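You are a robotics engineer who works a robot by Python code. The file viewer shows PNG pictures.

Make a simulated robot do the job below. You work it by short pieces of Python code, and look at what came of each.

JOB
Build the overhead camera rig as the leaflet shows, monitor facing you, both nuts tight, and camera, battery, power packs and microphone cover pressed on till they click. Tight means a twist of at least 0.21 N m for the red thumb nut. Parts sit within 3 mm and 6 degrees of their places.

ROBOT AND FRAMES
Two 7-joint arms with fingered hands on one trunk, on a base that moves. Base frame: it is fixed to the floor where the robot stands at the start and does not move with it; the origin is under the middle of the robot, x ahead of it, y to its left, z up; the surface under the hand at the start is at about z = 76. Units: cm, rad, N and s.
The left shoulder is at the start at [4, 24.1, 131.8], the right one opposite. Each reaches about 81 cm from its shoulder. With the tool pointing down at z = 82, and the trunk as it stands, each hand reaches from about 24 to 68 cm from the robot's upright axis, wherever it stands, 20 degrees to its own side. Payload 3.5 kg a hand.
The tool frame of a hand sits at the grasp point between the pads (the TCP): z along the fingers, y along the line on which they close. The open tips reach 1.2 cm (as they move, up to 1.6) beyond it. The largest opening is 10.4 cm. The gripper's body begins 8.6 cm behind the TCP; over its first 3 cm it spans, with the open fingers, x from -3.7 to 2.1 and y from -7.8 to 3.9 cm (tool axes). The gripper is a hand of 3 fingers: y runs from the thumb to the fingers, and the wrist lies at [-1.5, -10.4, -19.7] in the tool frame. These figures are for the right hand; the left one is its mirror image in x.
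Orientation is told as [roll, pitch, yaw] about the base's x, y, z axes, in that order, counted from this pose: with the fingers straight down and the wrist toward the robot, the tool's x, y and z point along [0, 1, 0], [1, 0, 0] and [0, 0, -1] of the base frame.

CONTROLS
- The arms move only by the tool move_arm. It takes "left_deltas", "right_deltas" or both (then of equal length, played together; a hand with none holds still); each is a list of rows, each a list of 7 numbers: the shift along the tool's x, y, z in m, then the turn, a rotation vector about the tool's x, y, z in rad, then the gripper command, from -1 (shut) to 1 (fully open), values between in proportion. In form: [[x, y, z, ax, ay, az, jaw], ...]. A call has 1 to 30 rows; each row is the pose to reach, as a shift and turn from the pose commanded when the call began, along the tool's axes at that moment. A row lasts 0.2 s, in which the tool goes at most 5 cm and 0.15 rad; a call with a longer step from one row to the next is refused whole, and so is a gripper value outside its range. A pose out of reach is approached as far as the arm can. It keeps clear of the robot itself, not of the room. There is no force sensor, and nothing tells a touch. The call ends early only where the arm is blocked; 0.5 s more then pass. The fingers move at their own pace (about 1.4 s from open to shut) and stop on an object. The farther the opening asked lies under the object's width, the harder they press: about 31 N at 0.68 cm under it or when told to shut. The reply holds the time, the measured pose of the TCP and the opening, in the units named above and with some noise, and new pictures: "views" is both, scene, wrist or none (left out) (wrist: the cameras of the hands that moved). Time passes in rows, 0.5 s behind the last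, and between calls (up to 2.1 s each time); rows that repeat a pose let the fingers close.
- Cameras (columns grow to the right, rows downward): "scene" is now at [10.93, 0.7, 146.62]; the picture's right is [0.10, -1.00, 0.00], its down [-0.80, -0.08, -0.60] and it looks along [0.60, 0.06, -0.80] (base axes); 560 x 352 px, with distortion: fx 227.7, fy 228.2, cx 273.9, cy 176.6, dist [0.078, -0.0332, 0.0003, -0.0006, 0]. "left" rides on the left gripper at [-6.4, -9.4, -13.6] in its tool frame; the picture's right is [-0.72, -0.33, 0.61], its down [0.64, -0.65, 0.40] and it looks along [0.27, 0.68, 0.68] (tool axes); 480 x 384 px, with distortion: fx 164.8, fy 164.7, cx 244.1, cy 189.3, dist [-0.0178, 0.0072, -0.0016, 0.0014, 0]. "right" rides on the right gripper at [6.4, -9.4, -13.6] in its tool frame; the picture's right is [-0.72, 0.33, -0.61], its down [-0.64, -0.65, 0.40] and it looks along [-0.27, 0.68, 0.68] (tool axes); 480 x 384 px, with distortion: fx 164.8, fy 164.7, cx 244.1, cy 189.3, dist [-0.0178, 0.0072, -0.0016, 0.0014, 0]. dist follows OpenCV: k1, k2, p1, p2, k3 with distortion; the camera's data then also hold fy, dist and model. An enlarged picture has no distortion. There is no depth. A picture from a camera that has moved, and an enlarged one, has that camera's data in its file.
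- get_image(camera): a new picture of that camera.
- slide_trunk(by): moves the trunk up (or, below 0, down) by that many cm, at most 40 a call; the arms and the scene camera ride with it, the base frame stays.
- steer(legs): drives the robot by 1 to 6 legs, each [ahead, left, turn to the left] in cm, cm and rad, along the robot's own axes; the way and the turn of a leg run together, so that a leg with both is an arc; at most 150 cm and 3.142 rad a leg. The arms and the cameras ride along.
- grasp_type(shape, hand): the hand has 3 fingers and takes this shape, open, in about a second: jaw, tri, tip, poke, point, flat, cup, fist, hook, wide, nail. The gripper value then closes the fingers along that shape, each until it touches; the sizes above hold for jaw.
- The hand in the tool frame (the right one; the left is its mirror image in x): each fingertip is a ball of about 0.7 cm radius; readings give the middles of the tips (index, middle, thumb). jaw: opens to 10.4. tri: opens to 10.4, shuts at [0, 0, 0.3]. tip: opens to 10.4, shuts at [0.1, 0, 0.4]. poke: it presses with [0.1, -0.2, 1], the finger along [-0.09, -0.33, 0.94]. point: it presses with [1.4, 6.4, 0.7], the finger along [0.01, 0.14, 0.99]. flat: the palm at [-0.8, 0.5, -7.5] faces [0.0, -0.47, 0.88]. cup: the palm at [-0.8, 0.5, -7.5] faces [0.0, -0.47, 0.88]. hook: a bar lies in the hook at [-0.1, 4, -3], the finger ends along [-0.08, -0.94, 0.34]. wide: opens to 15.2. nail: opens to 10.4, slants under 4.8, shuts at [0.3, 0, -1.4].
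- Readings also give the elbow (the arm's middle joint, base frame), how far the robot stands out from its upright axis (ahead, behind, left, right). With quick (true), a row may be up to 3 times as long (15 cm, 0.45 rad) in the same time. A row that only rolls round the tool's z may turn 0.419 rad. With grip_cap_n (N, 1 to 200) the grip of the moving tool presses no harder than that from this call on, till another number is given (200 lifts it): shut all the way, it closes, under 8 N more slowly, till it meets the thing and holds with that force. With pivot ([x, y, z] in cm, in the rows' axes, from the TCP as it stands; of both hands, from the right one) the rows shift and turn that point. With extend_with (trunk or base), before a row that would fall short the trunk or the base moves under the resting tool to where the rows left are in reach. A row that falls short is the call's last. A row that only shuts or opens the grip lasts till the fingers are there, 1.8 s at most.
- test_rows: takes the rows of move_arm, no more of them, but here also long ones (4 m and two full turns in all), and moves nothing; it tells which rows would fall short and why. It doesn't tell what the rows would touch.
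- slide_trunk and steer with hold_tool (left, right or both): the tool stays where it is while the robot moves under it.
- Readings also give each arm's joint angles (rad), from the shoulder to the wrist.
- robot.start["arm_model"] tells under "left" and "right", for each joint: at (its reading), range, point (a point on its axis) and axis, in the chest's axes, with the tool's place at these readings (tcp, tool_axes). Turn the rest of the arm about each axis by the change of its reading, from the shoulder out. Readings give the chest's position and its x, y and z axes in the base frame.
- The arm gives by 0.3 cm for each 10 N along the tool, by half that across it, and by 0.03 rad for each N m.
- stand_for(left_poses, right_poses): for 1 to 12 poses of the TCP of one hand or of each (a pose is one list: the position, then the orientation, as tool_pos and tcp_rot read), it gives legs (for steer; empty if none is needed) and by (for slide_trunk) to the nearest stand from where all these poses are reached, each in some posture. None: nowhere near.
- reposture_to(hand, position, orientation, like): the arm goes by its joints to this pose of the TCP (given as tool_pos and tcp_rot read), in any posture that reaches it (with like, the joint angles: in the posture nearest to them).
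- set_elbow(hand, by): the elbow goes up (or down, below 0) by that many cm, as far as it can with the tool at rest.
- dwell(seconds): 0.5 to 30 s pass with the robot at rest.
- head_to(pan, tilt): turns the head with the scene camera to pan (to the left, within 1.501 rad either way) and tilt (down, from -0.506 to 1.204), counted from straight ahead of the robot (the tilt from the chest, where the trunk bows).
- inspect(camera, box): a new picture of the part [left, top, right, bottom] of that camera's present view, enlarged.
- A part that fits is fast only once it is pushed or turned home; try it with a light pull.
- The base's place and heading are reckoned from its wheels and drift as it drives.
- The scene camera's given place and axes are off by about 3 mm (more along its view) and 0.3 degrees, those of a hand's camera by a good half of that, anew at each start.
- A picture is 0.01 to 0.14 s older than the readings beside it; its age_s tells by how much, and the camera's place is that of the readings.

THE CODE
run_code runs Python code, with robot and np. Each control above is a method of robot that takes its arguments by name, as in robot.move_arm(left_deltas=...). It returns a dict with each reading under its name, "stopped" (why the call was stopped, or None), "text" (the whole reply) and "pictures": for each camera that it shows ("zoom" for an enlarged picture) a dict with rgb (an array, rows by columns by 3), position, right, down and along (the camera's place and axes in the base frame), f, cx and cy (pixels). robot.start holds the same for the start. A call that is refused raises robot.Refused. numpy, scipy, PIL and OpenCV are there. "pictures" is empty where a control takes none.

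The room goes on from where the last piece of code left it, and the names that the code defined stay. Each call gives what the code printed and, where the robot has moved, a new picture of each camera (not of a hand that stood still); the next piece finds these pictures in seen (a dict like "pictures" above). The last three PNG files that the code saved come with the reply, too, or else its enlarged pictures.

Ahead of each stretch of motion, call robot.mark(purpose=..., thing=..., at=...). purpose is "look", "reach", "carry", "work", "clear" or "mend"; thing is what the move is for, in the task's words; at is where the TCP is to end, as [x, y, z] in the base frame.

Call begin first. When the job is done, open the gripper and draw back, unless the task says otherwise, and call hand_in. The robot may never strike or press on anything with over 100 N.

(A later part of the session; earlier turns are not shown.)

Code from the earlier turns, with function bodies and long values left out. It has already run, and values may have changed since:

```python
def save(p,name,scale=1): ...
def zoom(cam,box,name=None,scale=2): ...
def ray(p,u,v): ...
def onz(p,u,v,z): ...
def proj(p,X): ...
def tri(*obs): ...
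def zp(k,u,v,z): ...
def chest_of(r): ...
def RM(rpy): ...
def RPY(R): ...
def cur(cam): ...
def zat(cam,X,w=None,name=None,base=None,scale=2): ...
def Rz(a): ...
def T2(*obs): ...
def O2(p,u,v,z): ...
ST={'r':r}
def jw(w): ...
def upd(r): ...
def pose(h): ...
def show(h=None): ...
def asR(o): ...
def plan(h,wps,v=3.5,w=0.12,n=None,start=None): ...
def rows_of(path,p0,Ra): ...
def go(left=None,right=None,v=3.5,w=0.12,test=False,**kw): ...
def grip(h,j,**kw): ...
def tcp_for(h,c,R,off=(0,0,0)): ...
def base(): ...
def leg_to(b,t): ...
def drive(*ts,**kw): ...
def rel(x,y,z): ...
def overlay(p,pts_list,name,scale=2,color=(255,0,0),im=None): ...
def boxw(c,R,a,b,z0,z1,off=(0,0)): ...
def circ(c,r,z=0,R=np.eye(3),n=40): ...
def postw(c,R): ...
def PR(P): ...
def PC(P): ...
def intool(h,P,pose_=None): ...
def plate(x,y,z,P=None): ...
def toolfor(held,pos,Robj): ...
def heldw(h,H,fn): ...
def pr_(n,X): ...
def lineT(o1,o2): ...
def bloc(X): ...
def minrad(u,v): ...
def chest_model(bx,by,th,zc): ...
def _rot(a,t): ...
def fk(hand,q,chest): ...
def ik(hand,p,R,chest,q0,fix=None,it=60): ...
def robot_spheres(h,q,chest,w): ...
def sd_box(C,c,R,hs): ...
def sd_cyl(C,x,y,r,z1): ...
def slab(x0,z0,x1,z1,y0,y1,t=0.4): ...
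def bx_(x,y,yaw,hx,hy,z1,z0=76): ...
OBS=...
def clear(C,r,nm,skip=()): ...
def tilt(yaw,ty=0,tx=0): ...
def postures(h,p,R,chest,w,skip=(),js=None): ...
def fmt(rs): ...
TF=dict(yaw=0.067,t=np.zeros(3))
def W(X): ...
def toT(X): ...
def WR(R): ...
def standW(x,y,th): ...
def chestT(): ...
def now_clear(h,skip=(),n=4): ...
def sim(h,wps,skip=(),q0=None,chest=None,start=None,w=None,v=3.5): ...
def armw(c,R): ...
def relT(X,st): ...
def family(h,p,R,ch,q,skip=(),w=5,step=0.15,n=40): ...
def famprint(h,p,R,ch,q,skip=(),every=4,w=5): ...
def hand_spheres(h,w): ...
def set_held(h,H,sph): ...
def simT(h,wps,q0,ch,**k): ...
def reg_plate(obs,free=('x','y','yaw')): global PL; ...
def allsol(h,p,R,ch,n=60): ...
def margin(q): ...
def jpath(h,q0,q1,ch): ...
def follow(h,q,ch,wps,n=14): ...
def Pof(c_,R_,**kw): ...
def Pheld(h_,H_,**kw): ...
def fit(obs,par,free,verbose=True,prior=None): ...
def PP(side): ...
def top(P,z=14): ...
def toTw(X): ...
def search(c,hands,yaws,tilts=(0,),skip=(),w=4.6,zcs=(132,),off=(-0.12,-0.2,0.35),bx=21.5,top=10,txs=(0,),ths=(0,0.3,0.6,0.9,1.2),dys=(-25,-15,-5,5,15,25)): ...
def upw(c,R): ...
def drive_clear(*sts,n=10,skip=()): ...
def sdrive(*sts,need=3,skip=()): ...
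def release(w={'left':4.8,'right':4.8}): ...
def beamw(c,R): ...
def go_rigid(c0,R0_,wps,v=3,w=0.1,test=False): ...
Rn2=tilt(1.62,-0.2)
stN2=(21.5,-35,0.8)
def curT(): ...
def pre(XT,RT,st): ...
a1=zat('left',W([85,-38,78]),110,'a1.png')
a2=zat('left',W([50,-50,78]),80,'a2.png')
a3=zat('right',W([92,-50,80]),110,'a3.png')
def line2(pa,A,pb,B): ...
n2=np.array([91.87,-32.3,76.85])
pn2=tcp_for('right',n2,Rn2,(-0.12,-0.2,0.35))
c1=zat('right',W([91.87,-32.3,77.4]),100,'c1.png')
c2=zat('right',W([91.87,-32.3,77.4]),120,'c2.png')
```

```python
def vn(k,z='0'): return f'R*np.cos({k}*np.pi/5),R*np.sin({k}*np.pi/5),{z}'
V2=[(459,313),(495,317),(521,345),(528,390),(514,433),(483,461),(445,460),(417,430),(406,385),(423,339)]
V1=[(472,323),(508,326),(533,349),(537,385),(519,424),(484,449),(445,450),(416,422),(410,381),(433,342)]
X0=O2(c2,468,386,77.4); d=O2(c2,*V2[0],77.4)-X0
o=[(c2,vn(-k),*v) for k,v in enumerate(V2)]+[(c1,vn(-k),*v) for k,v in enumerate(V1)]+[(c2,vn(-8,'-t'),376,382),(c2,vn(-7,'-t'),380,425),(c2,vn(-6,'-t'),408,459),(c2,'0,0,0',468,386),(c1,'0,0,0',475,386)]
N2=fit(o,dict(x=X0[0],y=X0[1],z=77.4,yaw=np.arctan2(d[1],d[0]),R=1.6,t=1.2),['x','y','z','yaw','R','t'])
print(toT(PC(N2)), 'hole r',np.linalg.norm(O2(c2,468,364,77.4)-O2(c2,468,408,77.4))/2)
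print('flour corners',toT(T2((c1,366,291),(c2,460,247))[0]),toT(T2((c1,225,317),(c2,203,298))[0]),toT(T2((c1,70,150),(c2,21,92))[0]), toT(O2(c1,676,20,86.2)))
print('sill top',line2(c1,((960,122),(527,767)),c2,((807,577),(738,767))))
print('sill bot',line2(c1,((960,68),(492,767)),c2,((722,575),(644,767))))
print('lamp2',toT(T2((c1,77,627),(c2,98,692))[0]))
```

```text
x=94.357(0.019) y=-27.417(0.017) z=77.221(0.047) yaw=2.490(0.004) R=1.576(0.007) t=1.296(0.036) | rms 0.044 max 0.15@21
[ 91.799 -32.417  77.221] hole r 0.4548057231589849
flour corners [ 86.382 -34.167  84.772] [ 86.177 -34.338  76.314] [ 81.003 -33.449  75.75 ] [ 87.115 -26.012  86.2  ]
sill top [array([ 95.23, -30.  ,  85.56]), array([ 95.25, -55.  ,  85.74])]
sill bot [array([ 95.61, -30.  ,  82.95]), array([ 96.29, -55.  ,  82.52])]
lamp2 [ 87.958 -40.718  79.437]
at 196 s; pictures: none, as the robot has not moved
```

```python
def tips(h):
    p,R=pose(h); return ((np.array(ST['r'][h+'_fingertips'])-p)@R).round(2)
print(tips('right'),tips('left'))
OBS['sill']=('box',[100.2,-70,84.3],np.eye(3),[5.05,125,1.5]); OBS['fl300']=('box',[84.0,-29.6,80.8],Rz(-0.11),[2.75,4.4,4.8]); OBS['lamp2']=('cyl',88.0,-40.6,2.2,79.6)
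n2=np.array([91.8,-32.42,76.98]); Rn2=tilt(1.62,-0.13); pn2=tcp_for('right',n2,Rn2,(-0.22,-0.1,0.35))
wr=[(W(pn2+[-0.9,0,10.5]),WR(Rn2),jw(4.8)),(W(pn2+[-0.1,0,2.2]),WR(Rn2),jw(4.6))]
sim('right',wr); sim('right',wr+[(W(pn2),WR(Rn2),jw(4.6))]); go(right=wr,test=True)
```

```text
[[101.53  40.71  72.08]
 [103.2   40.81  71.63]
 [102.85  34.02  71.9 ]] [[ 27.94 -25.01  92.54]
 [ 26.59 -23.97  92.58]
 [ 23.62 -30.1   92.56]]
sim right end q [ 0.58  0.79 -0.25  0.91  1.43 -1.07 -1.36] [(1.8, 'fl300', 'hand', [91.0, -32.0, 79.0]), (2.1, 'sill', 'hand', [91.0, -32.0, 83.0]), (2.8, 'lamp2', 'hand', [91.0, -32.0, 79.0]), (4.5, 'window', 'wrist', [91.0, -32.0, 83.0])]
sim right end q [ 0.61  0.75 -0.26  0.79  1.44 -1.05 -1.46] [(1.7, 'lamp2', 'hand', [92.0, -32.0, 77.0]), (1.7, 'sill', 'hand', [92.0, -32.0, 77.0]), (1.8, 'fl300', 'hand', [91.0, -32.0, 78.0]), (4.6, 'window', 'wrist', [91.0, -32.0, 81.0])]
6 rows: every row is in reach
right fingertips at the last pose, as now bent (base frame): [[93.0, -24.1, 79.1], [94.7, -24.0, 79.3], [94.2, -30.8, 79.3]]
at 196 s; pictures: scene
```

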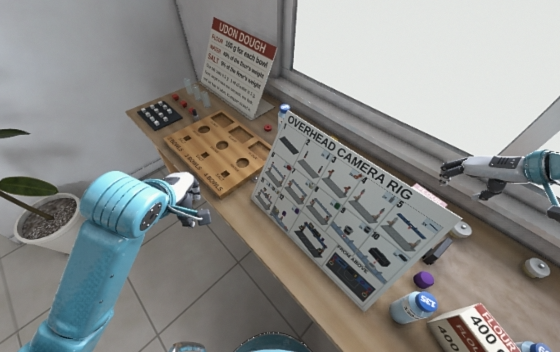

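```python
go(right=wr,v=2.5); print(ST['r']['right_fingertips']); now_clear('right')
c3=zat('right',PC(N2),110,'c3.png')
```

```text
right at [93.85, -27.34, 79.49] [-0.129, 0.002, 1.669] w 4.66 err [-0.14  0.01 -0.01]
[[0.59, 3.05, 0.43], [-1.14, 3.14, 0.29], [0.02, -3.12, 0.29]]
right clear [(1.9, 'fl300', 'hand'), (2.2, 'sill', 'hand'), (2.7, 'lamp2', 'hand'), (4.5, 'window', 'wrist')] q [0.579, 0.789, -0.243, 0.904, 1.419, -1.08, -1.367]
at 198 s; pictures: scene, right, c3.png
```

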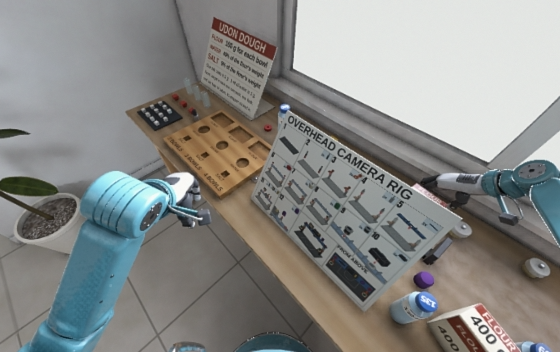

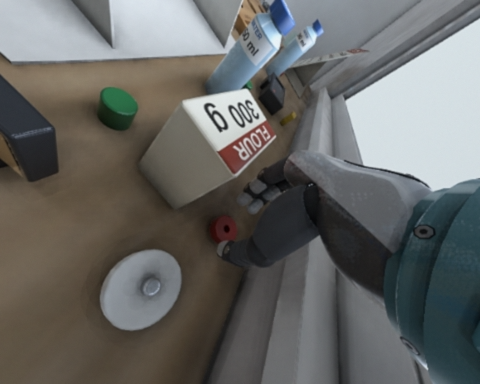

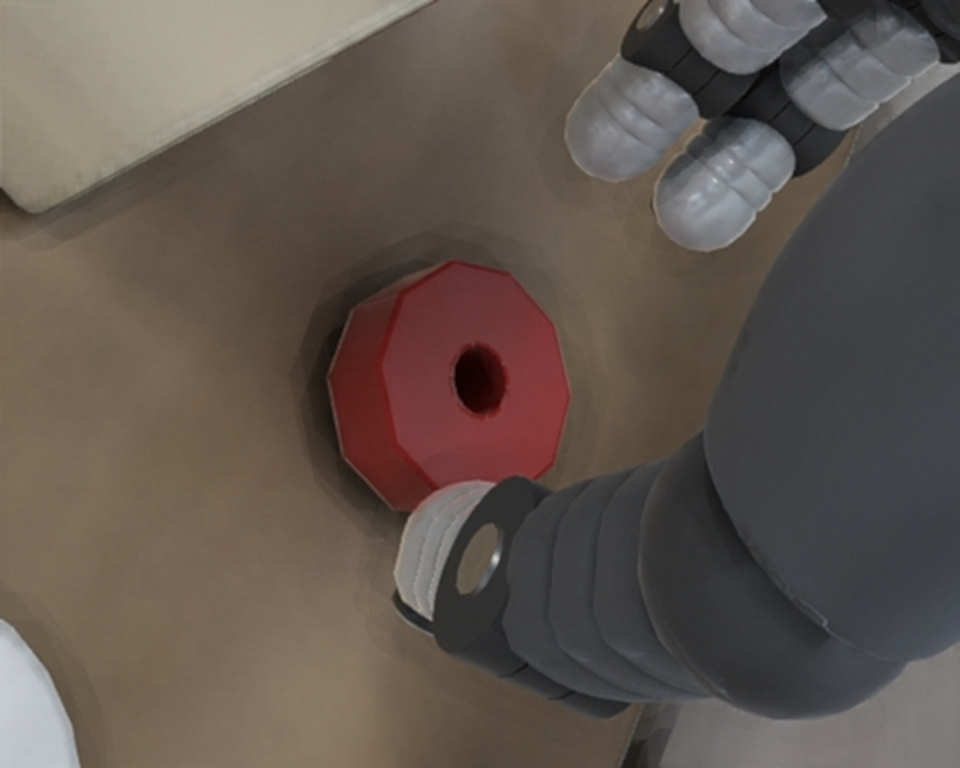

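```python
V3={0:(454,261),1:(510,273),2:(554,325),3:(570,396),4:(553,466),7:(396,442),8:(380,364),9:(399,293)}
o3=[(c3,vn(-k),*v) for k,v in V3.items()]+[(c3,vn(-8,'-t'),327,377),(c3,vn(-7,'-t'),341,455),(c3,vn(-9,'-t'),350,310),(c3,vn(-6,'-t'),392,508),(c3,'0,0,0',480,380)]
N2=fit(o+o3,N2,['x','y','z','yaw','R','t']); print(toT(PC(N2)))
N2=fit(o3,N2,['x','y','z','yaw','t']); print(toT(PC(N2)))
```

```text
x=94.377(0.013) y=-27.398(0.013) z=77.152(0.029) yaw=2.489(0.003) R=1.592(0.006) t=1.232(0.023) | rms 0.040 max 0.15@21
[ 91.82  -32.399  77.152]
x=94.210(0.049) y=-27.624(0.067) z=77.456(0.098) yaw=2.486(0.006) t=1.127(0.036) | rms 0.014 max 0.04@7
[ 91.643 -32.617  77.456]
at 198 s; pictures: none, as the robot has not moved
```

```python
n2=np.array([91.76,-32.47,76.97]); pn2=tcp_for('right',n2,Rn2,(-0.22,-0.1,0.35))
go(right=[(W(pn2),WR(Rn2),jw(4.3))],v=1.0)
grip('right',-1,grip_cap_n=14)
c4=zat('right',PC(N2),110,'c4.png')
```

```text
right at [94.07, -27.37, 77.28] [-0.129, 0.002, 1.669] w 4.33 err [ 0.02  0.03 -0.01]
right grip 2.66 [94.07, -27.39, 77.29] [-0.129, 0.004, 1.669] [[0.65, 2.02, 0.43], [-1.1, 1.85, 0.28], [-0.04, -2.16, 0.3]]
at 200 s; pictures: scene, right, c4.png
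```

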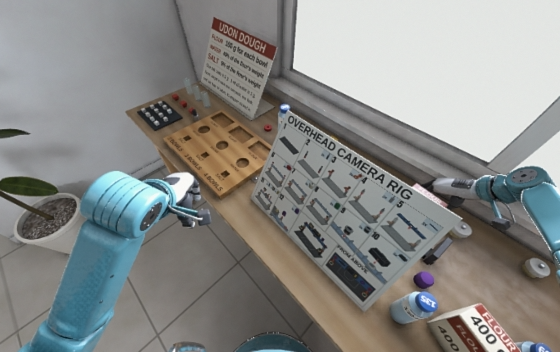

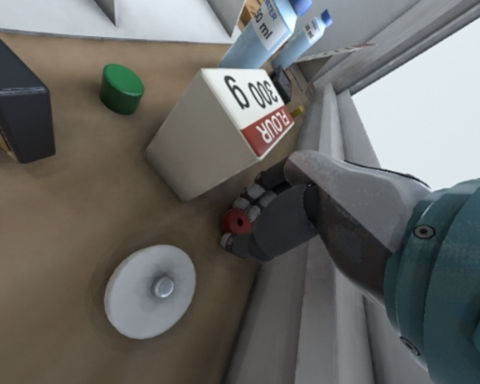

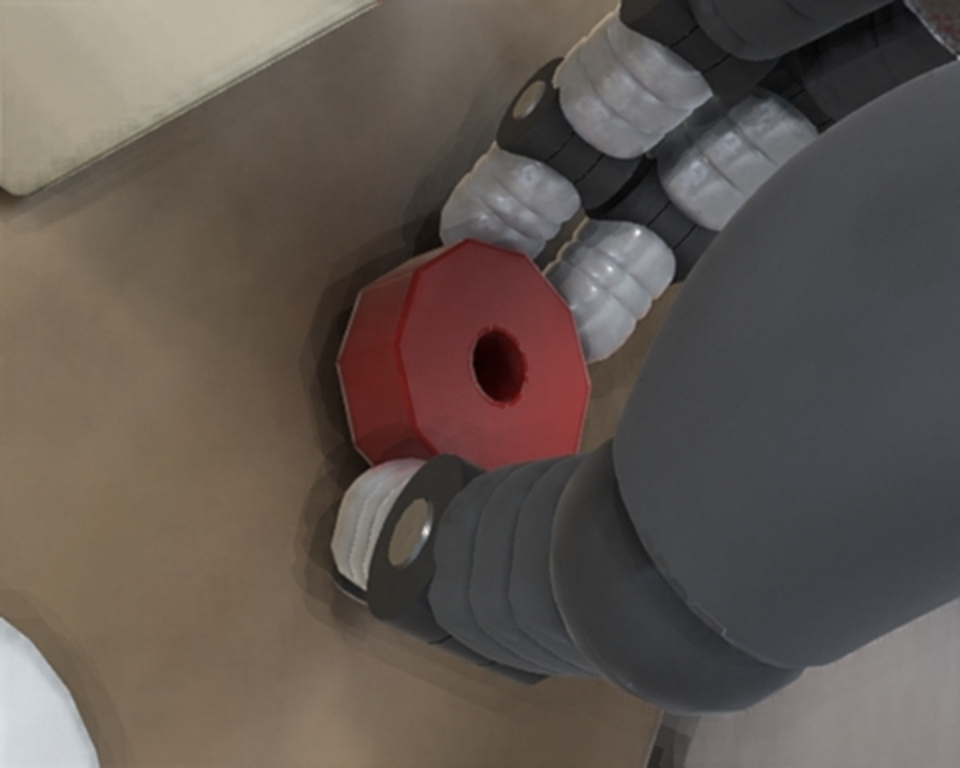

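```python
n1=np.array([80.1,28.8,76.95])
search(n1,['left'],[-0.3,0,0.3,0.6],tilts=(0,-0.12,0.12),skip=('nut1',),zcs=(128,134),w=4.8,ths=(0,0.25,0.5),dys=(-15,-5,5,15))
a1=zat('left',W(n1),100,'a1.png')
```

```text
left -0.3 0 0 hand (5.6, 'b180', 'hand')
      ((9.4, 'b180', 'wrist'), (21.5, 0, 0, 128), [0.64, 0.31, -0.3, 0.86, 0.67, -0.77, -0.41])
      ((9.4, 'b180', 'wrist'), (21.5, 10, 0, 128), [0.61, 0.13, -0.3, 0.94, 0.38, -0.8, -0.19])
left -0.3 -0.12 0 hand (6.0, 'udon', 'hand')
      ((10.9, 'b180', 'wrist'), (21.5, 10, 0, 128), [0.65, 0.16, -0.3, 0.86, 0.59, -0.79, -0.28])
      ((10.9, 'b180', 'wrist'), (21.5, 20, 0, 128), [0.68, -0.04, -0.3, 0.79, 0.32, -0.75, -0.11])
left -0.3 0.12 0 hand (4.4, 'b180', 'hand')
      ((8.1, 'b180', 'wrist'), (21.5, 0, 0, 128), [0.6, 0.29, -0.3, 0.95, 0.46, -0.76, -0.3])
      ((8.2, 'b180', 'wrist'), (21.5, 10, 0, 128), [0.58, 0.09, -0.3, 0.99, 0.17, -0.81, -0.12])
left 0 0 0 hand (5.0, 'b180', 'cam')
      ((7.6, 'b180', 'wrist'), (21.5, 0, 0, 128), [0.59, 0.28, -0.3, 0.97, 0.32, -0.78, 0.11])
      ((7.8, 'b180', 'wrist'), (21.5, 10, 0, 128), [0.58, 0.08, -0.3, 0.99, 0.04, -0.84, 0.28])
left 0 -0.12 0 hand (5.8, 'b180', 'cam')
      ((9.2, 'b180', 'wrist'), (21.5, 0, 0, 128), [0.6, 0.32, -0.3, 0.92, 0.53, -0.74, 0.02])
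      ((9.4, 'b180', 'wrist'), (21.5, 10, 0, 128), [0.58, 0.12, -0.3, 0.99, 0.23, -0.79, 0.23])
left 0 0.12 0 hand (4.0, 'b180', 'hand')
      ((6.0, 'b180', 'wrist'), (21.5, -10, 0, 128), [0.64, 0.4, -0.3, 0.83, 0.41, -0.7, -0.05])
      ((6.2, 'b180', 'wrist'), (21.5, 0, 0, 128), [0.58, 0.23, -0.3, 0.99, 0.12, -0.82, 0.18])
left 0.3 0 0 hand (2.1, 'b180', 'cam')
      ((5.6, 'b180', 'wrist'), (21.5, -10, 0, 128), [0.64, 0.39, -0.3, 0.84, 0.27, -0.74, 0.37])
      ((5.8, 'b180', 'wrist'), (21.5, 0, 0, 128), [0.58, 0.22, -0.3, 0.99, 0.0, -0.87, 0.56])
left 0.3 -0.12 0 hand (3.0, 'b180', 'cam')
      ((7.2, 'b180', 'wrist'), (21.5, -10, 0, 128), [0.63, 0.43, -0.3, 0.82, 0.48, -0.68, 0.28])
      ((7.5, 'b180', 'wrist'), (21.5, 0, 0, 128), [0.56, 0.27, -0.3, 1.01, 0.17, -0.8, 0.54])
left 0.3 0.12 0 hand (1.7, 'b180', 'cam')
      ((4.4, 'b180', 'wrist'), (21.5, 10, 0, 128), [0.64, -0.05, -0.3, 0.87, -0.39, -0.97, 0.72])
      ((4.3, 'b180', 'wrist'), (21.5, 0, 0, 128), [0.61, 0.16, -0.3, 0.95, -0.16, -0.92, 0.58])
left 0.6 0 0 hand hits (-0.8, 'b180', 'cam')
left 0.6 -0.12 0 hand hits (0.0, 'b180', 'cam')
left 0.6 0.12 0 hand hits (-0.7, 'b180', 'cam')
at 200 s; pictures: a1.png
```

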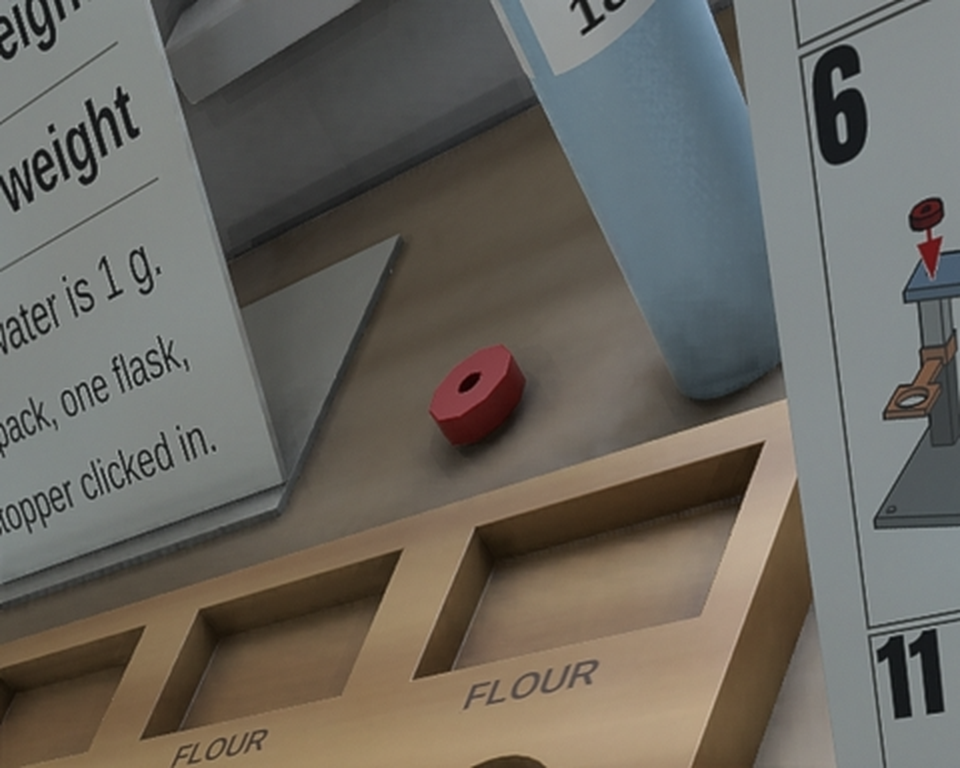

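```python
print('nut1',toT(O2(a1,468,381,77.3)),'board back',toT(O2(a1,785,400,78.5)),toT(O2(a1,0,640,78.5)))
HN={}
V4={0:(466,239),1:(527,252),2:(572,310),3:(591,387),7:(414,421),8:(397,341),9:(413,270)}
o4=[(c4,vn(-k),*v) for k,v in V4.items()]+[(c4,vn(-8,'-t'),337,364),(c4,vn(-7,'-t'),354,443),(c4,vn(-9,'-t'),358,294),(c4,'0,0,0',500,367)]
N2=fit(o4,dict(N2,t=1.2),['x','y','z','yaw']); print(toT(PC(N2))); HN['right']=intool('right',N2)
pr0,Rr0=pose('right'); pl0,Rl0=pose('left'); hd=base()[2]
wr=[(pr0+WR([0,0,0])@[0,0,0]+Rz(TF['yaw'])@[-0.3,0,4],None,None),(pr0+Rz(TF['yaw'])@[-1.3,0,12.5],None,None),(rel(31,-40,104),RM([0,0,hd+0.35]),None)]
wl=[(rel(38,27,99),RM([0,0,hd-0.05]),jw(4.8))]
qr=sim('right',wr); ql=sim('left',wl)
def drive_clear_q(qs,*sts,n=12,zc=None,skip=()):
    b0=curT(); zc=zc or ST['r']['chest position'][2]; out=[]
    for st in sts:
        lg=leg_to(b0,np.array(st,float))
        for s in np.linspace(0.02,1,n):
            th=lg[2]*s; V=np.array([[np.sin(th),-(1-np.cos(th))],[1-np.cos(th),np.sin(th)]])/th if abs(th)>1e-5 else np.eye(2)
            xy=b0[:2]+Rz(b0[2])[:2,:2]@V@np.array(lg[:2])*s; ch=chest_model(*xy,b0[2]+th,zc)
            out.append([clear(*robot_spheres(h,qs[h],ch,5),skip)[0] for h in('left','right')]+[round(float(xy[0]),1)])
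        b0=np.array(st,float)
    print('left',min(o[0] for o in out),'right',min(o[1] for o in out),'max x',max(o[2] for o in out))
drive_clear_q({'left':ql,'right':qr},(21.5,6,-0.1)); drive_clear_q({'left':ql,'right':qr},(20,3,-0.1))
```

```text
nut1 [80.049 29.011 77.3  ] board back [72.464 15.067 78.5  ] [72.87  49.223 78.5  ]
x=94.364(0.047) y=-27.230(0.071) z=77.444(0.089) yaw=2.479(0.007) | rms 0.032 max 0.08@6
[ 91.815 -32.23   77.444]
right in tool: origin [-0.33  0.13 -0.11] rot vs upright [ 0.086 -0.096  0.806]
sim right end q [-0.44  0.92  0.95  2.41  1.4  -1.51 -0.03] [(1.8, 'fl300', 'hand', [91.0, -32.0, 78.0]), (2.0, 'sill', 'hand', [91.0, -32.0, 78.0]), (2.7, 'lamp2', 'hand', [91.0, -32.0, 78.0]), (4.6, 'window', 'wrist', [91.0, -32.0, 81.0])]
no ik at [30.   8.4 96.9] [ 0.22  0.36 -0.25  2.47  0.15 -1.87  0.49]
sim left end q [ 0.22  0.36 -0.25  2.47  0.15 -1.87  0.49] [(20.3, 'leaflet', 'hand', [35.0, 6.0, 93.0]), (24.2, 'support', 'hand', [35.0, 6.0, 93.0]), (39.7, 'b180', 'hand', [35.0, 6.0, 93.0]), (42.1, 'b135', 'cam', [35.0, 6.0, 93.0])]
left (11.3, 'b180', 'hand') right (3.5, 'leaflet', 'hand') max x 21.5
left (10.4, 'leaflet', 'hand') right (3.9, 'leaflet', 'hand') max x 20.4
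at 200 s; pictures: none, as the robot has not moved
```

```python
for tgt,yw in (((36,-44,106),0.2),((34,-48,105),0.1),((40,-42,108),0.2)):
    wr=[(pr0+Rz(TF['yaw'])@[-0.3,0,4],None,None),(pr0+Rz(TF['yaw'])@[-1.3,0,12.5],None,None),(rel(*tgt),RM([0,0,hd+yw]),None)]
    wl=[(rel(47,28,101),RM([0,0,hd-0.05]),jw(4.8))]
    qr=sim('right',wr); ql=sim('left',wl)
    drive_clear_q({'left':ql,'right':qr},(21,4,-0.1))
```

```text
sim right end q [-0.31  1.08  0.84  2.22  1.34 -1.48  0.08] [(1.8, 'fl300', 'hand', [91.0, -32.0, 78.0]), (2.0, 'sill', 'hand', [91.0, -32.0, 78.0]), (2.7, 'lamp2', 'hand', [91.0, -32.0, 78.0]), (4.6, 'window', 'wrist', [91.0, -32.0, 81.0])]
sim left end q [ 0.51  0.45 -0.02  2.21  0.48 -1.89  0.27] [(19.8, 'leaflet', 'hand', [35.0, 6.0, 93.0]), (23.9, 'support', 'hand', [35.0, 6.0, 93.0]), (39.1, 'b180', 'hand', [35.0, 6.0, 93.0]), (42.0, 'b135', 'cam', [35.0, 6.0, 93.0])]
left (10.6, 'b180', 'hand') right (7.2, 'leaflet', 'hand') max x 21.0
sim right end q [-0.41  0.99  0.98  2.18  1.31 -1.49  0.02] [(1.8, 'fl300', 'hand', [91.0, -32.0, 78.0]), (2.0, 'sill', 'hand', [91.0, -32.0, 78.0]), (2.7, 'lamp2', 'hand', [91.0, -32.0, 78.0]), (4.6, 'window', 'wrist', [91.0, -32.0, 81.0])]
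sim left end q [ 0.51  0.45 -0.02  2.21  0.48 -1.89  0.27] [(19.8, 'leaflet', 'hand', [35.0, 6.0, 93.0]), (23.9, 'support', 'hand', [35.0, 6.0, 93.0]), (39.1, 'b180', 'hand', [35.0, 6.0, 93.0]), (42.0, 'b135', 'cam', [35.0, 6.0, 93.0])]
left (10.6, 'b180', 'hand') right (7.7, 'walls', 'elbow') max x 21.0
sim right end q [-0.09  1.24  0.57  2.15  1.35 -1.42  0.2 ] [(1.8, 'fl300', 'hand', [91.0, -32.0, 78.0]), (2.0, 'sill', 'hand', [91.0, -32.0, 78.0]), (2.7, 'lamp2', 'hand', [91.0, -32.0, 78.0]), (4.6, 'window', 'wrist', [91.0, -32.0, 81.0])]
sim left end q [ 0.51  0.45 -0.02  2.21  0.48 -1.89  0.27] [(19.8, 'leaflet', 'hand', [35.0, 6.0, 93.0]), (23.9, 'support', 'hand', [35.0, 6.0, 93.0]), (39.1, 'b180', 'hand', [35.0, 6.0, 93.0]), (42.0, 'b135', 'cam', [35.0, 6.0, 93.0])]
left (10.6, 'b180', 'hand') right (6.4, 'leaflet', 'hand') max x 21.0
at 200 s; pictures: none, as the robot has not moved
```

```python
robot.mark(purpose='carry',thing='red thumb nut',at=plate(0,-18.5,21).round(1).tolist())
wr=[(pr0+Rz(TF['yaw'])@[-0.3,0,4],None,None),(pr0+Rz(TF['yaw'])@[-1.3,0,12.5],None,None),(rel(36,-45,106),RM([0,0,hd+0.15]),None)]
wl=[(rel(47,28,101),RM([0,0,hd-0.05]),jw(4.8))]
go(left=wl,right=wr); show(); now_clear('right'); drive_clear((21,4,-0.1))
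```

```text
left at [32.83, 19.46, 100.93] [-0.002, 0.001, 0.822] w 4.77 err [ 0.01 -0.03 -0.07]
right at [81.09, -36.33, 105.91] [0.002, 0.0, 1.009] w 2.46 err [-0.1  -0.05 -0.09]
left [32.83, 19.46, 100.93] [-0.002, 0.001, 0.822] w 4.77 q [0.508, 0.464, -0.042, 2.204, 0.487, -1.878, 0.297] el [7.9, 4.3, 100.04]
right [81.09, -36.33, 105.91] [0.002, 0.0, 1.009] w 2.46 q [-0.276, 1.051, 0.834, 2.21, 1.304, -1.515, 0.098] el [63.94, -65.87, 110.73]
t 203.4 base [23.59, -34.43, 0.864] chest [26.2, -31.57, 123.9] out [53.3, 24.0, 44.2, 57.9]
right clear [(8.0, 'postL', 'elbow'), (8.4, 'walls', 'elbow'), (9.4, 'beam', 'elbow'), (11.2, 'leaflet', 'hand')] q [-0.276, 1.051, 0.834, 2.21, 1.304, -1.515, 0.098]
drive clear (8.1, 'postL', 'elbow', 'right') max base x 21.0
at 203 s; pictures: scene, right, left
```

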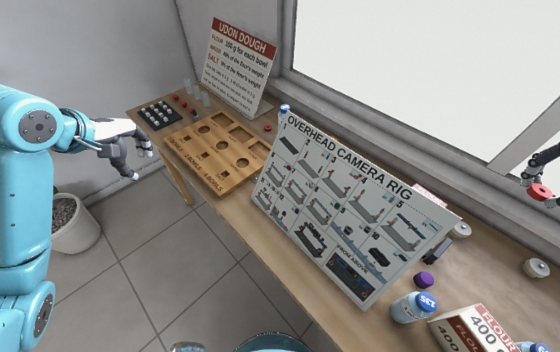

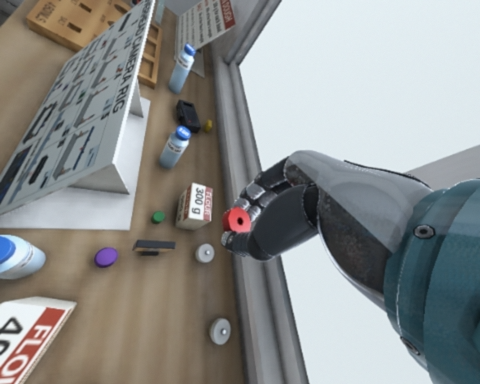

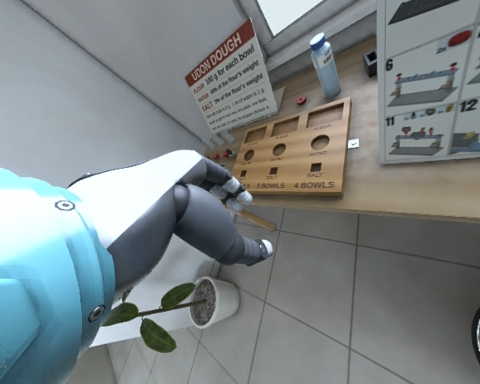

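```python
print(ST['r']['right_fingertips'])
d1=zat('right',W([73,-36,79]),110,'d1.png'); d2=zat('right',W([85,0,78]),90,'d2.png'); c5=zat('right',pose('right')[0],90,'c5.png')
```

```text
[[0.65, 2.02, 0.43], [-1.08, 1.7, 0.38], [0.11, -2.11, 0.28]]
at 203 s; pictures: d1.png, d2.png, c5.png
```

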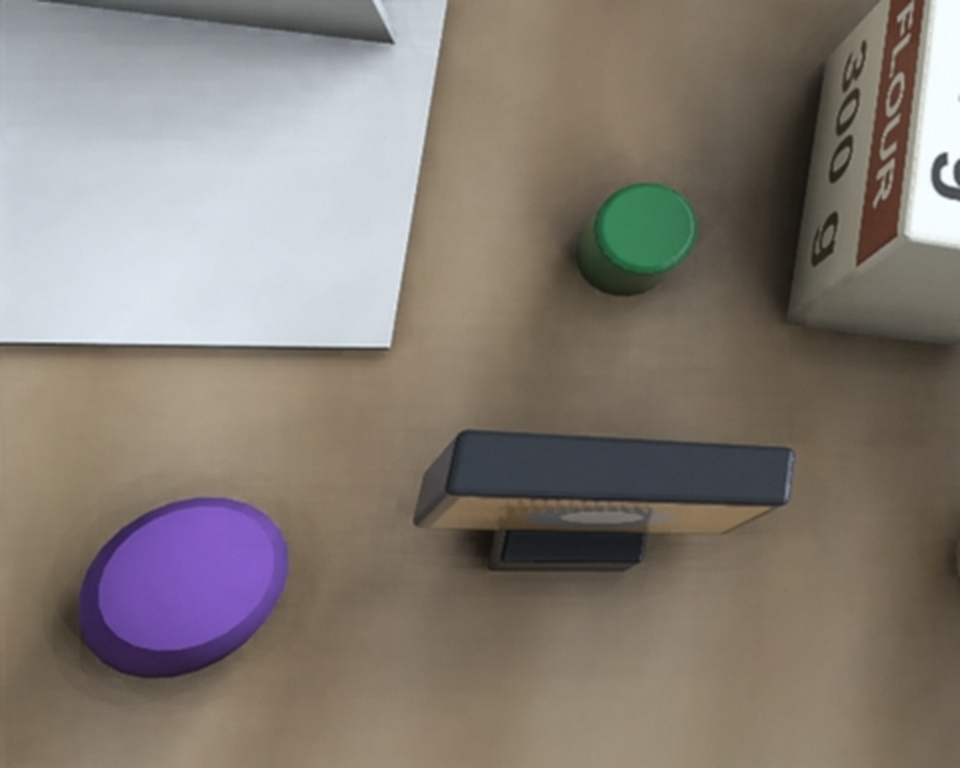

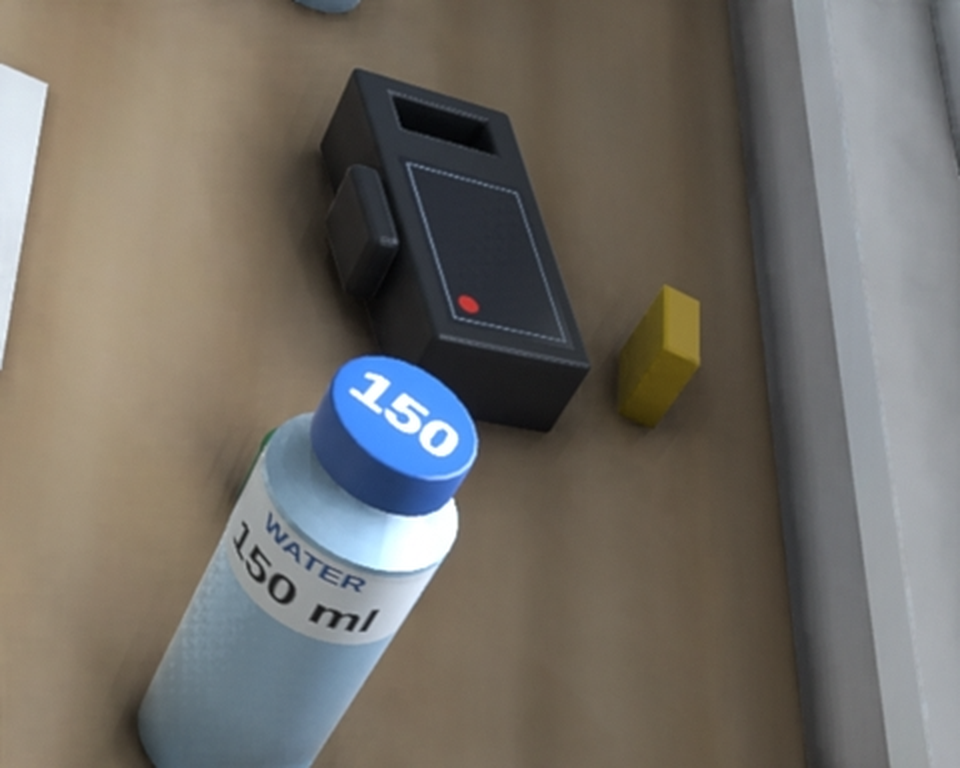

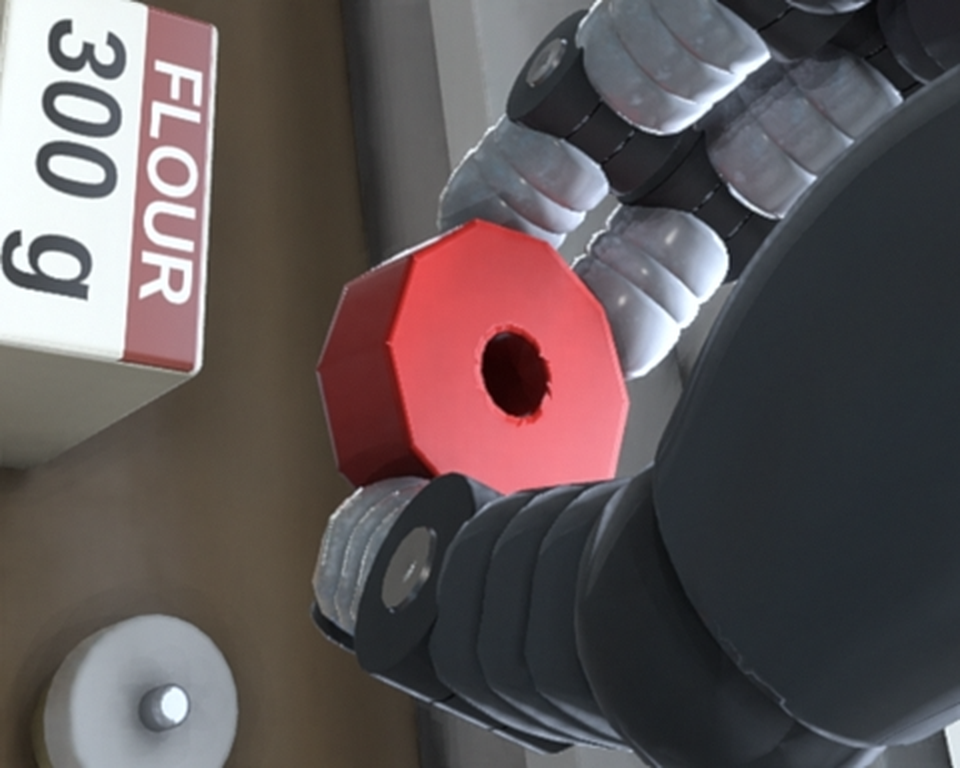

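```python
V5={0:(475,219),1:(549,243),2:(603,307),3:(629,401),7:(411,444),8:(388,343),9:(412,258)}
o5=[(c5,vn(-k),*v) for k,v in V5.items()]+[(c5,vn(-8,'-t'),316,371),(c5,vn(-7,'-t'),339,469),(c5,vn(-9,'-t'),345,286),(c5,'0,0,0',517,374)]
Nh=Pheld('right',HN['right'],R=1.59,t=1.2)
for fr in (['x','y','z','yaw'],['x','y','z','yaw','rx','ry']):
    N_=fit(o5,Nh,fr); Hh=intool('right',N_); print('axis in tool',Hh[1][:,2].round(3))
```

```text
x=81.418(0.071) y=-36.259(0.036) z=106.101(0.095) yaw=1.817(0.007) | rms 0.030 max 0.07@6
right in tool: origin [-0.24  0.23 -0.19] rot vs upright [ 0.086 -0.096  0.804]
axis in tool [-0.129 -0.004 -0.992]
x=81.512(0.081) y=-36.201(0.041) z=105.980(0.111) yaw=1.801(0.009) rx=0.042(0.016) ry=0.059(0.015) | rms 0.017 max 0.03@3
right in tool: origin [-0.29  0.33 -0.07] rot vs upright [ 0.047 -0.053  0.79 ]
axis in tool [-0.07  -0.004 -0.998]
at 203 s; pictures: none, as the robot has not moved
```

```python
HN['right']=Hh
n1=np.array([80.05,29.0,76.95]); Rn1=tilt(-0.15,0); pn1=tcp_for('left',n1,Rn1,(-0.22,-0.05,0.35))
robot.mark(purpose='reach',thing='red thumb nut',at=W(pn1).round(1).tolist())
sdrive((21,4,-0.1)); print(curT(),toT(pose('left')[0])); now_clear('left'); now_clear('right')
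a1=zat('left',W(n1),110,'a1.png'); s1=zat('scene',W(n1),93,'s1.png')
```

```text
drive clear (8.1, 'postL', 'elbow', 'right') max base x 21.0
left [69.79, 32.0, 100.96] [-0.001, 0.001, -0.096] w 4.77 q [0.508, 0.464, -0.044, 2.206, 0.485, -1.88, 0.297] el [42.51, 42.85, 99.87]
right [54.94, -40.19, 105.95] [0.003, 0.002, 0.095] w 2.45 q [-0.276, 1.049, 0.833, 2.21, 1.304, -1.517, 0.098] el [21.21, -44.7, 111.06]
t 206.3 base [21.52, 6.51, -0.057] chest [25.2, 6.34, 123.89] out [53.3, 24.0, 44.2, 57.9]
[20.609  4.841 -0.103] [ 70.006  28.072 100.96 ]
left clear [(10.8, 'b180', 'hand'), (18.7, 'leaflet', 'hand'), (18.8, 'udon', 'hand'), (23.0, 'nut1', 'hand')] q [0.508, 0.464, -0.044, 2.206, 0.485, -1.88, 0.297]
right clear [(14.8, 'leaflet', 'hand'), (16.0, 'b135', 'hand'), (18.2, 'fl400', 'hand'), (21.9, 'support', 'hand')] q [-0.276, 1.049, 0.833, 2.21, 1.304, -1.517, 0.098]
at 206 s; pictures: scene, right, left, a1.png, s1.png
```

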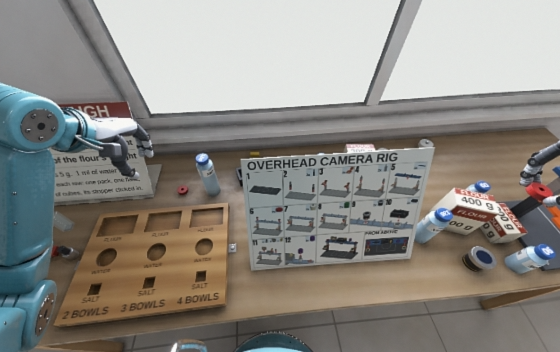

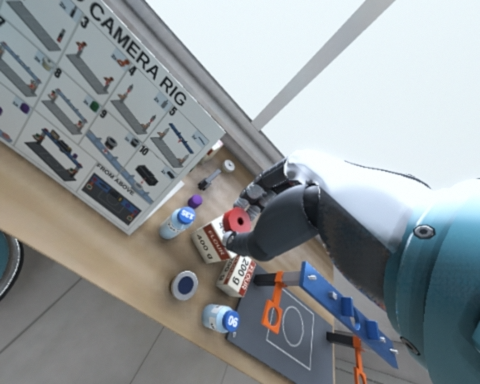

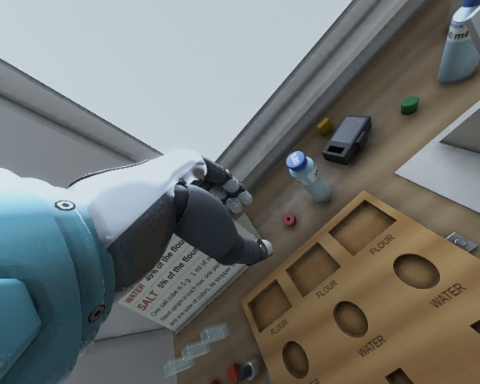

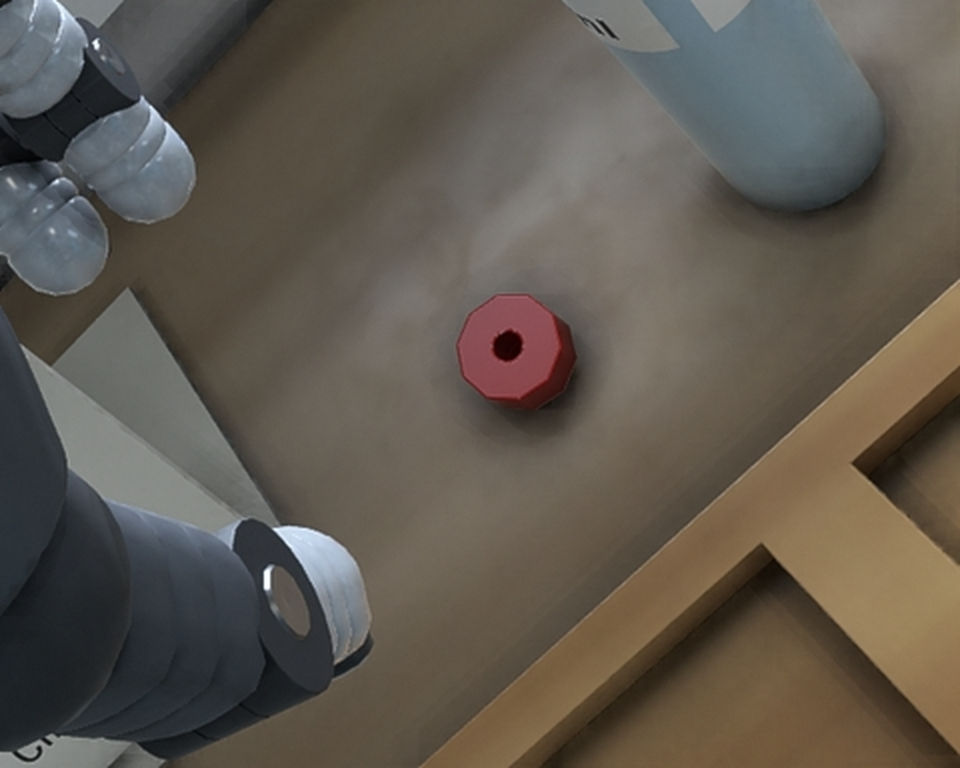

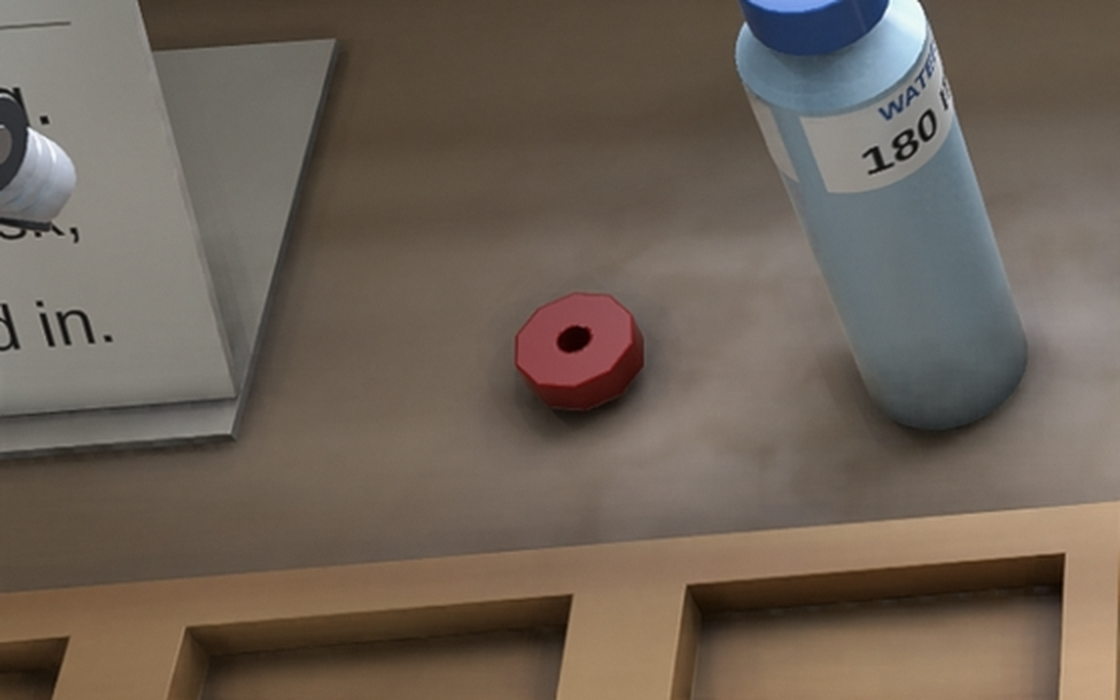

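```python
print(toT(O2(a1,507,345,77.3)),toT(O2(s1,573,338,77.3)))
e1=zat('left',W([85,3,78]),110,'e1.png'); e2=zat('left',W([62,53,79]),110,'e2.png'); e3=zat('scene',W([62,53,79]),93,'e3.png')
```

```text
[80.059 27.722 77.3  ] [80.191 28.423 77.3  ]
at 206 s; pictures: e1.png, e2.png, e3.png
```

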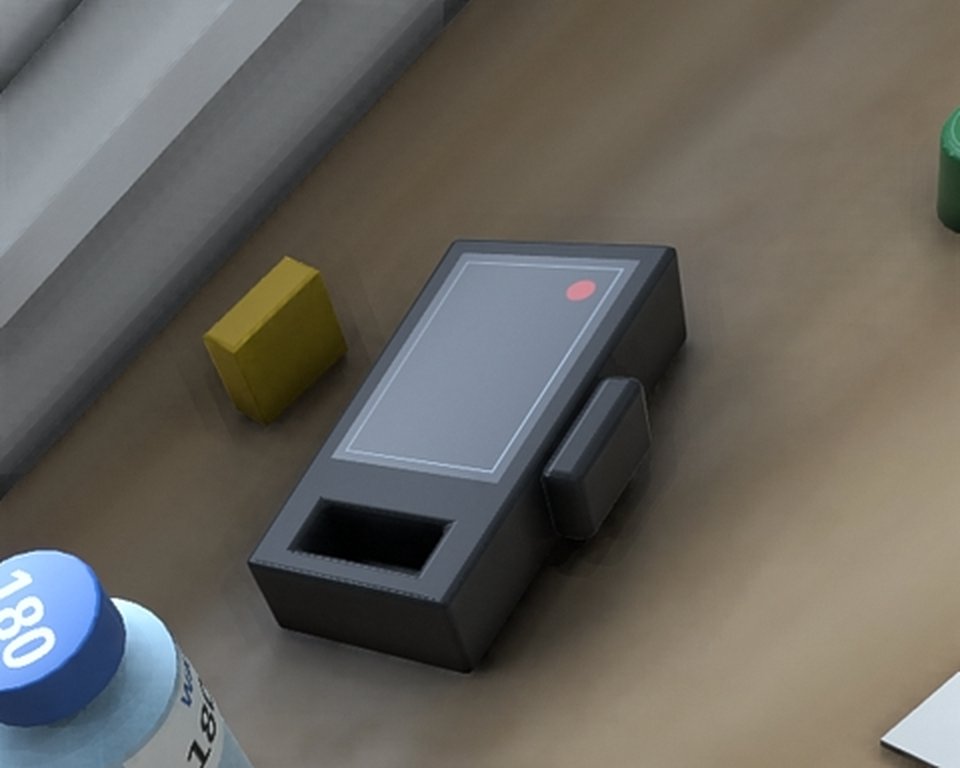

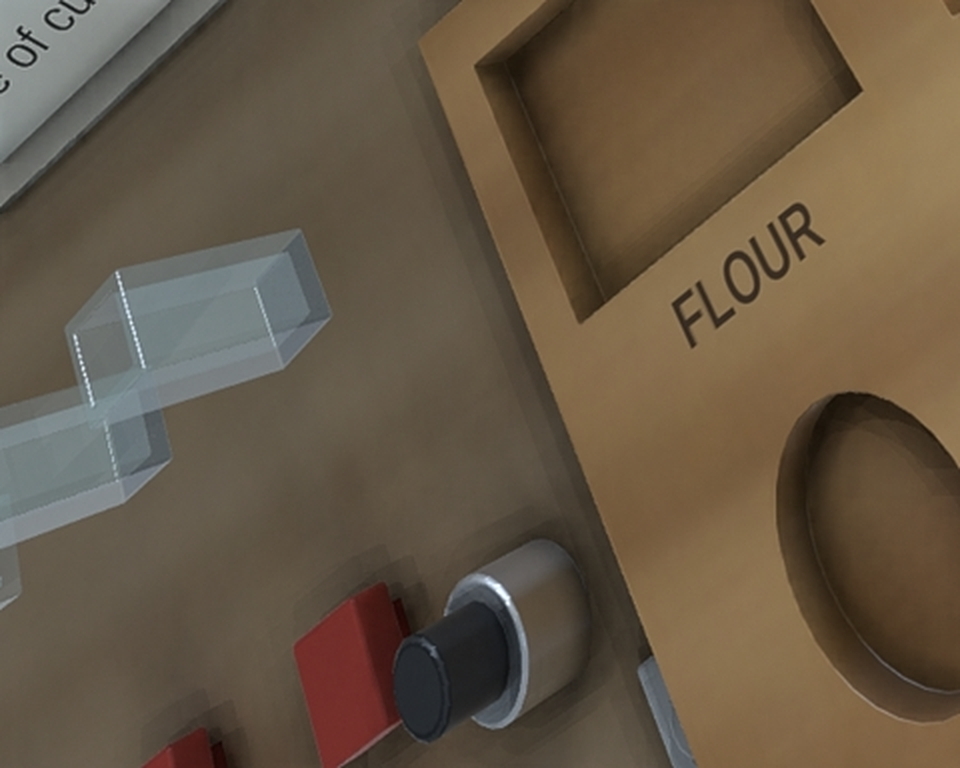

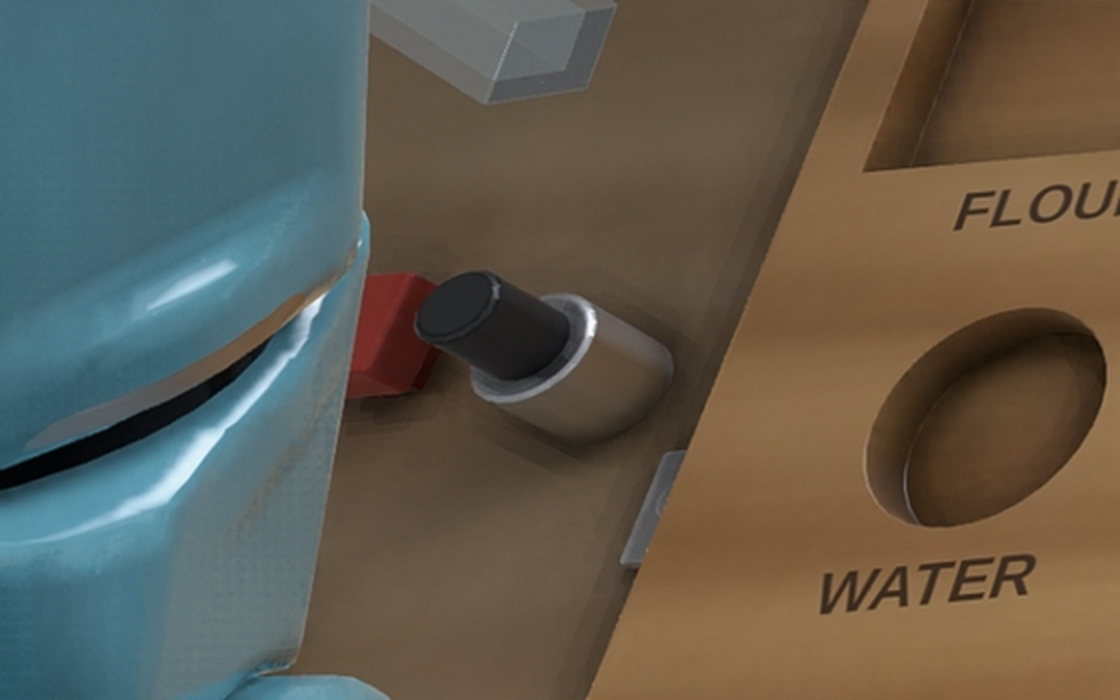

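```python
n1=np.array([80.06,27.72,76.95]); pn1=tcp_for('left',n1,Rn1,(-0.22,-0.05,0.35))
sv=OBS['b180']; OBS['b180']=('cyl',79,17.8,2.1,92.2)
wl=[(W(pn1+[-1.5,0.3,10]),WR(Rn1),jw(4.8)),(W(pn1+[0,0,2.2]),WR(Rn1),jw(4.6))]
sim('left',wl,skip=('nut1',)); go(left=wl); OBS['b180']=sv
a2=zat('left',W(n1),110,'a2.png')
```

```text
sim left end q [ 0.47  0.33 -0.19  1.41  0.32 -1.07  0.09] [(5.5, 'b180', 'hand', [80.0, 27.0, 80.0]), (8.6, 'udon', 'hand', [80.0, 27.0, 80.0]), (10.1, 'sill', 'hand', [80.0, 28.0, 80.0]), (12.6, 'leaflet', 'cam', [78.0, 28.0, 89.0])]
left at [79.87, 31.7, 79.32] [-0.001, 0.001, -0.104] w 4.64 err [-0.01 -0.19 -0.18]
at 209 s; pictures: scene, left, a2.png
```

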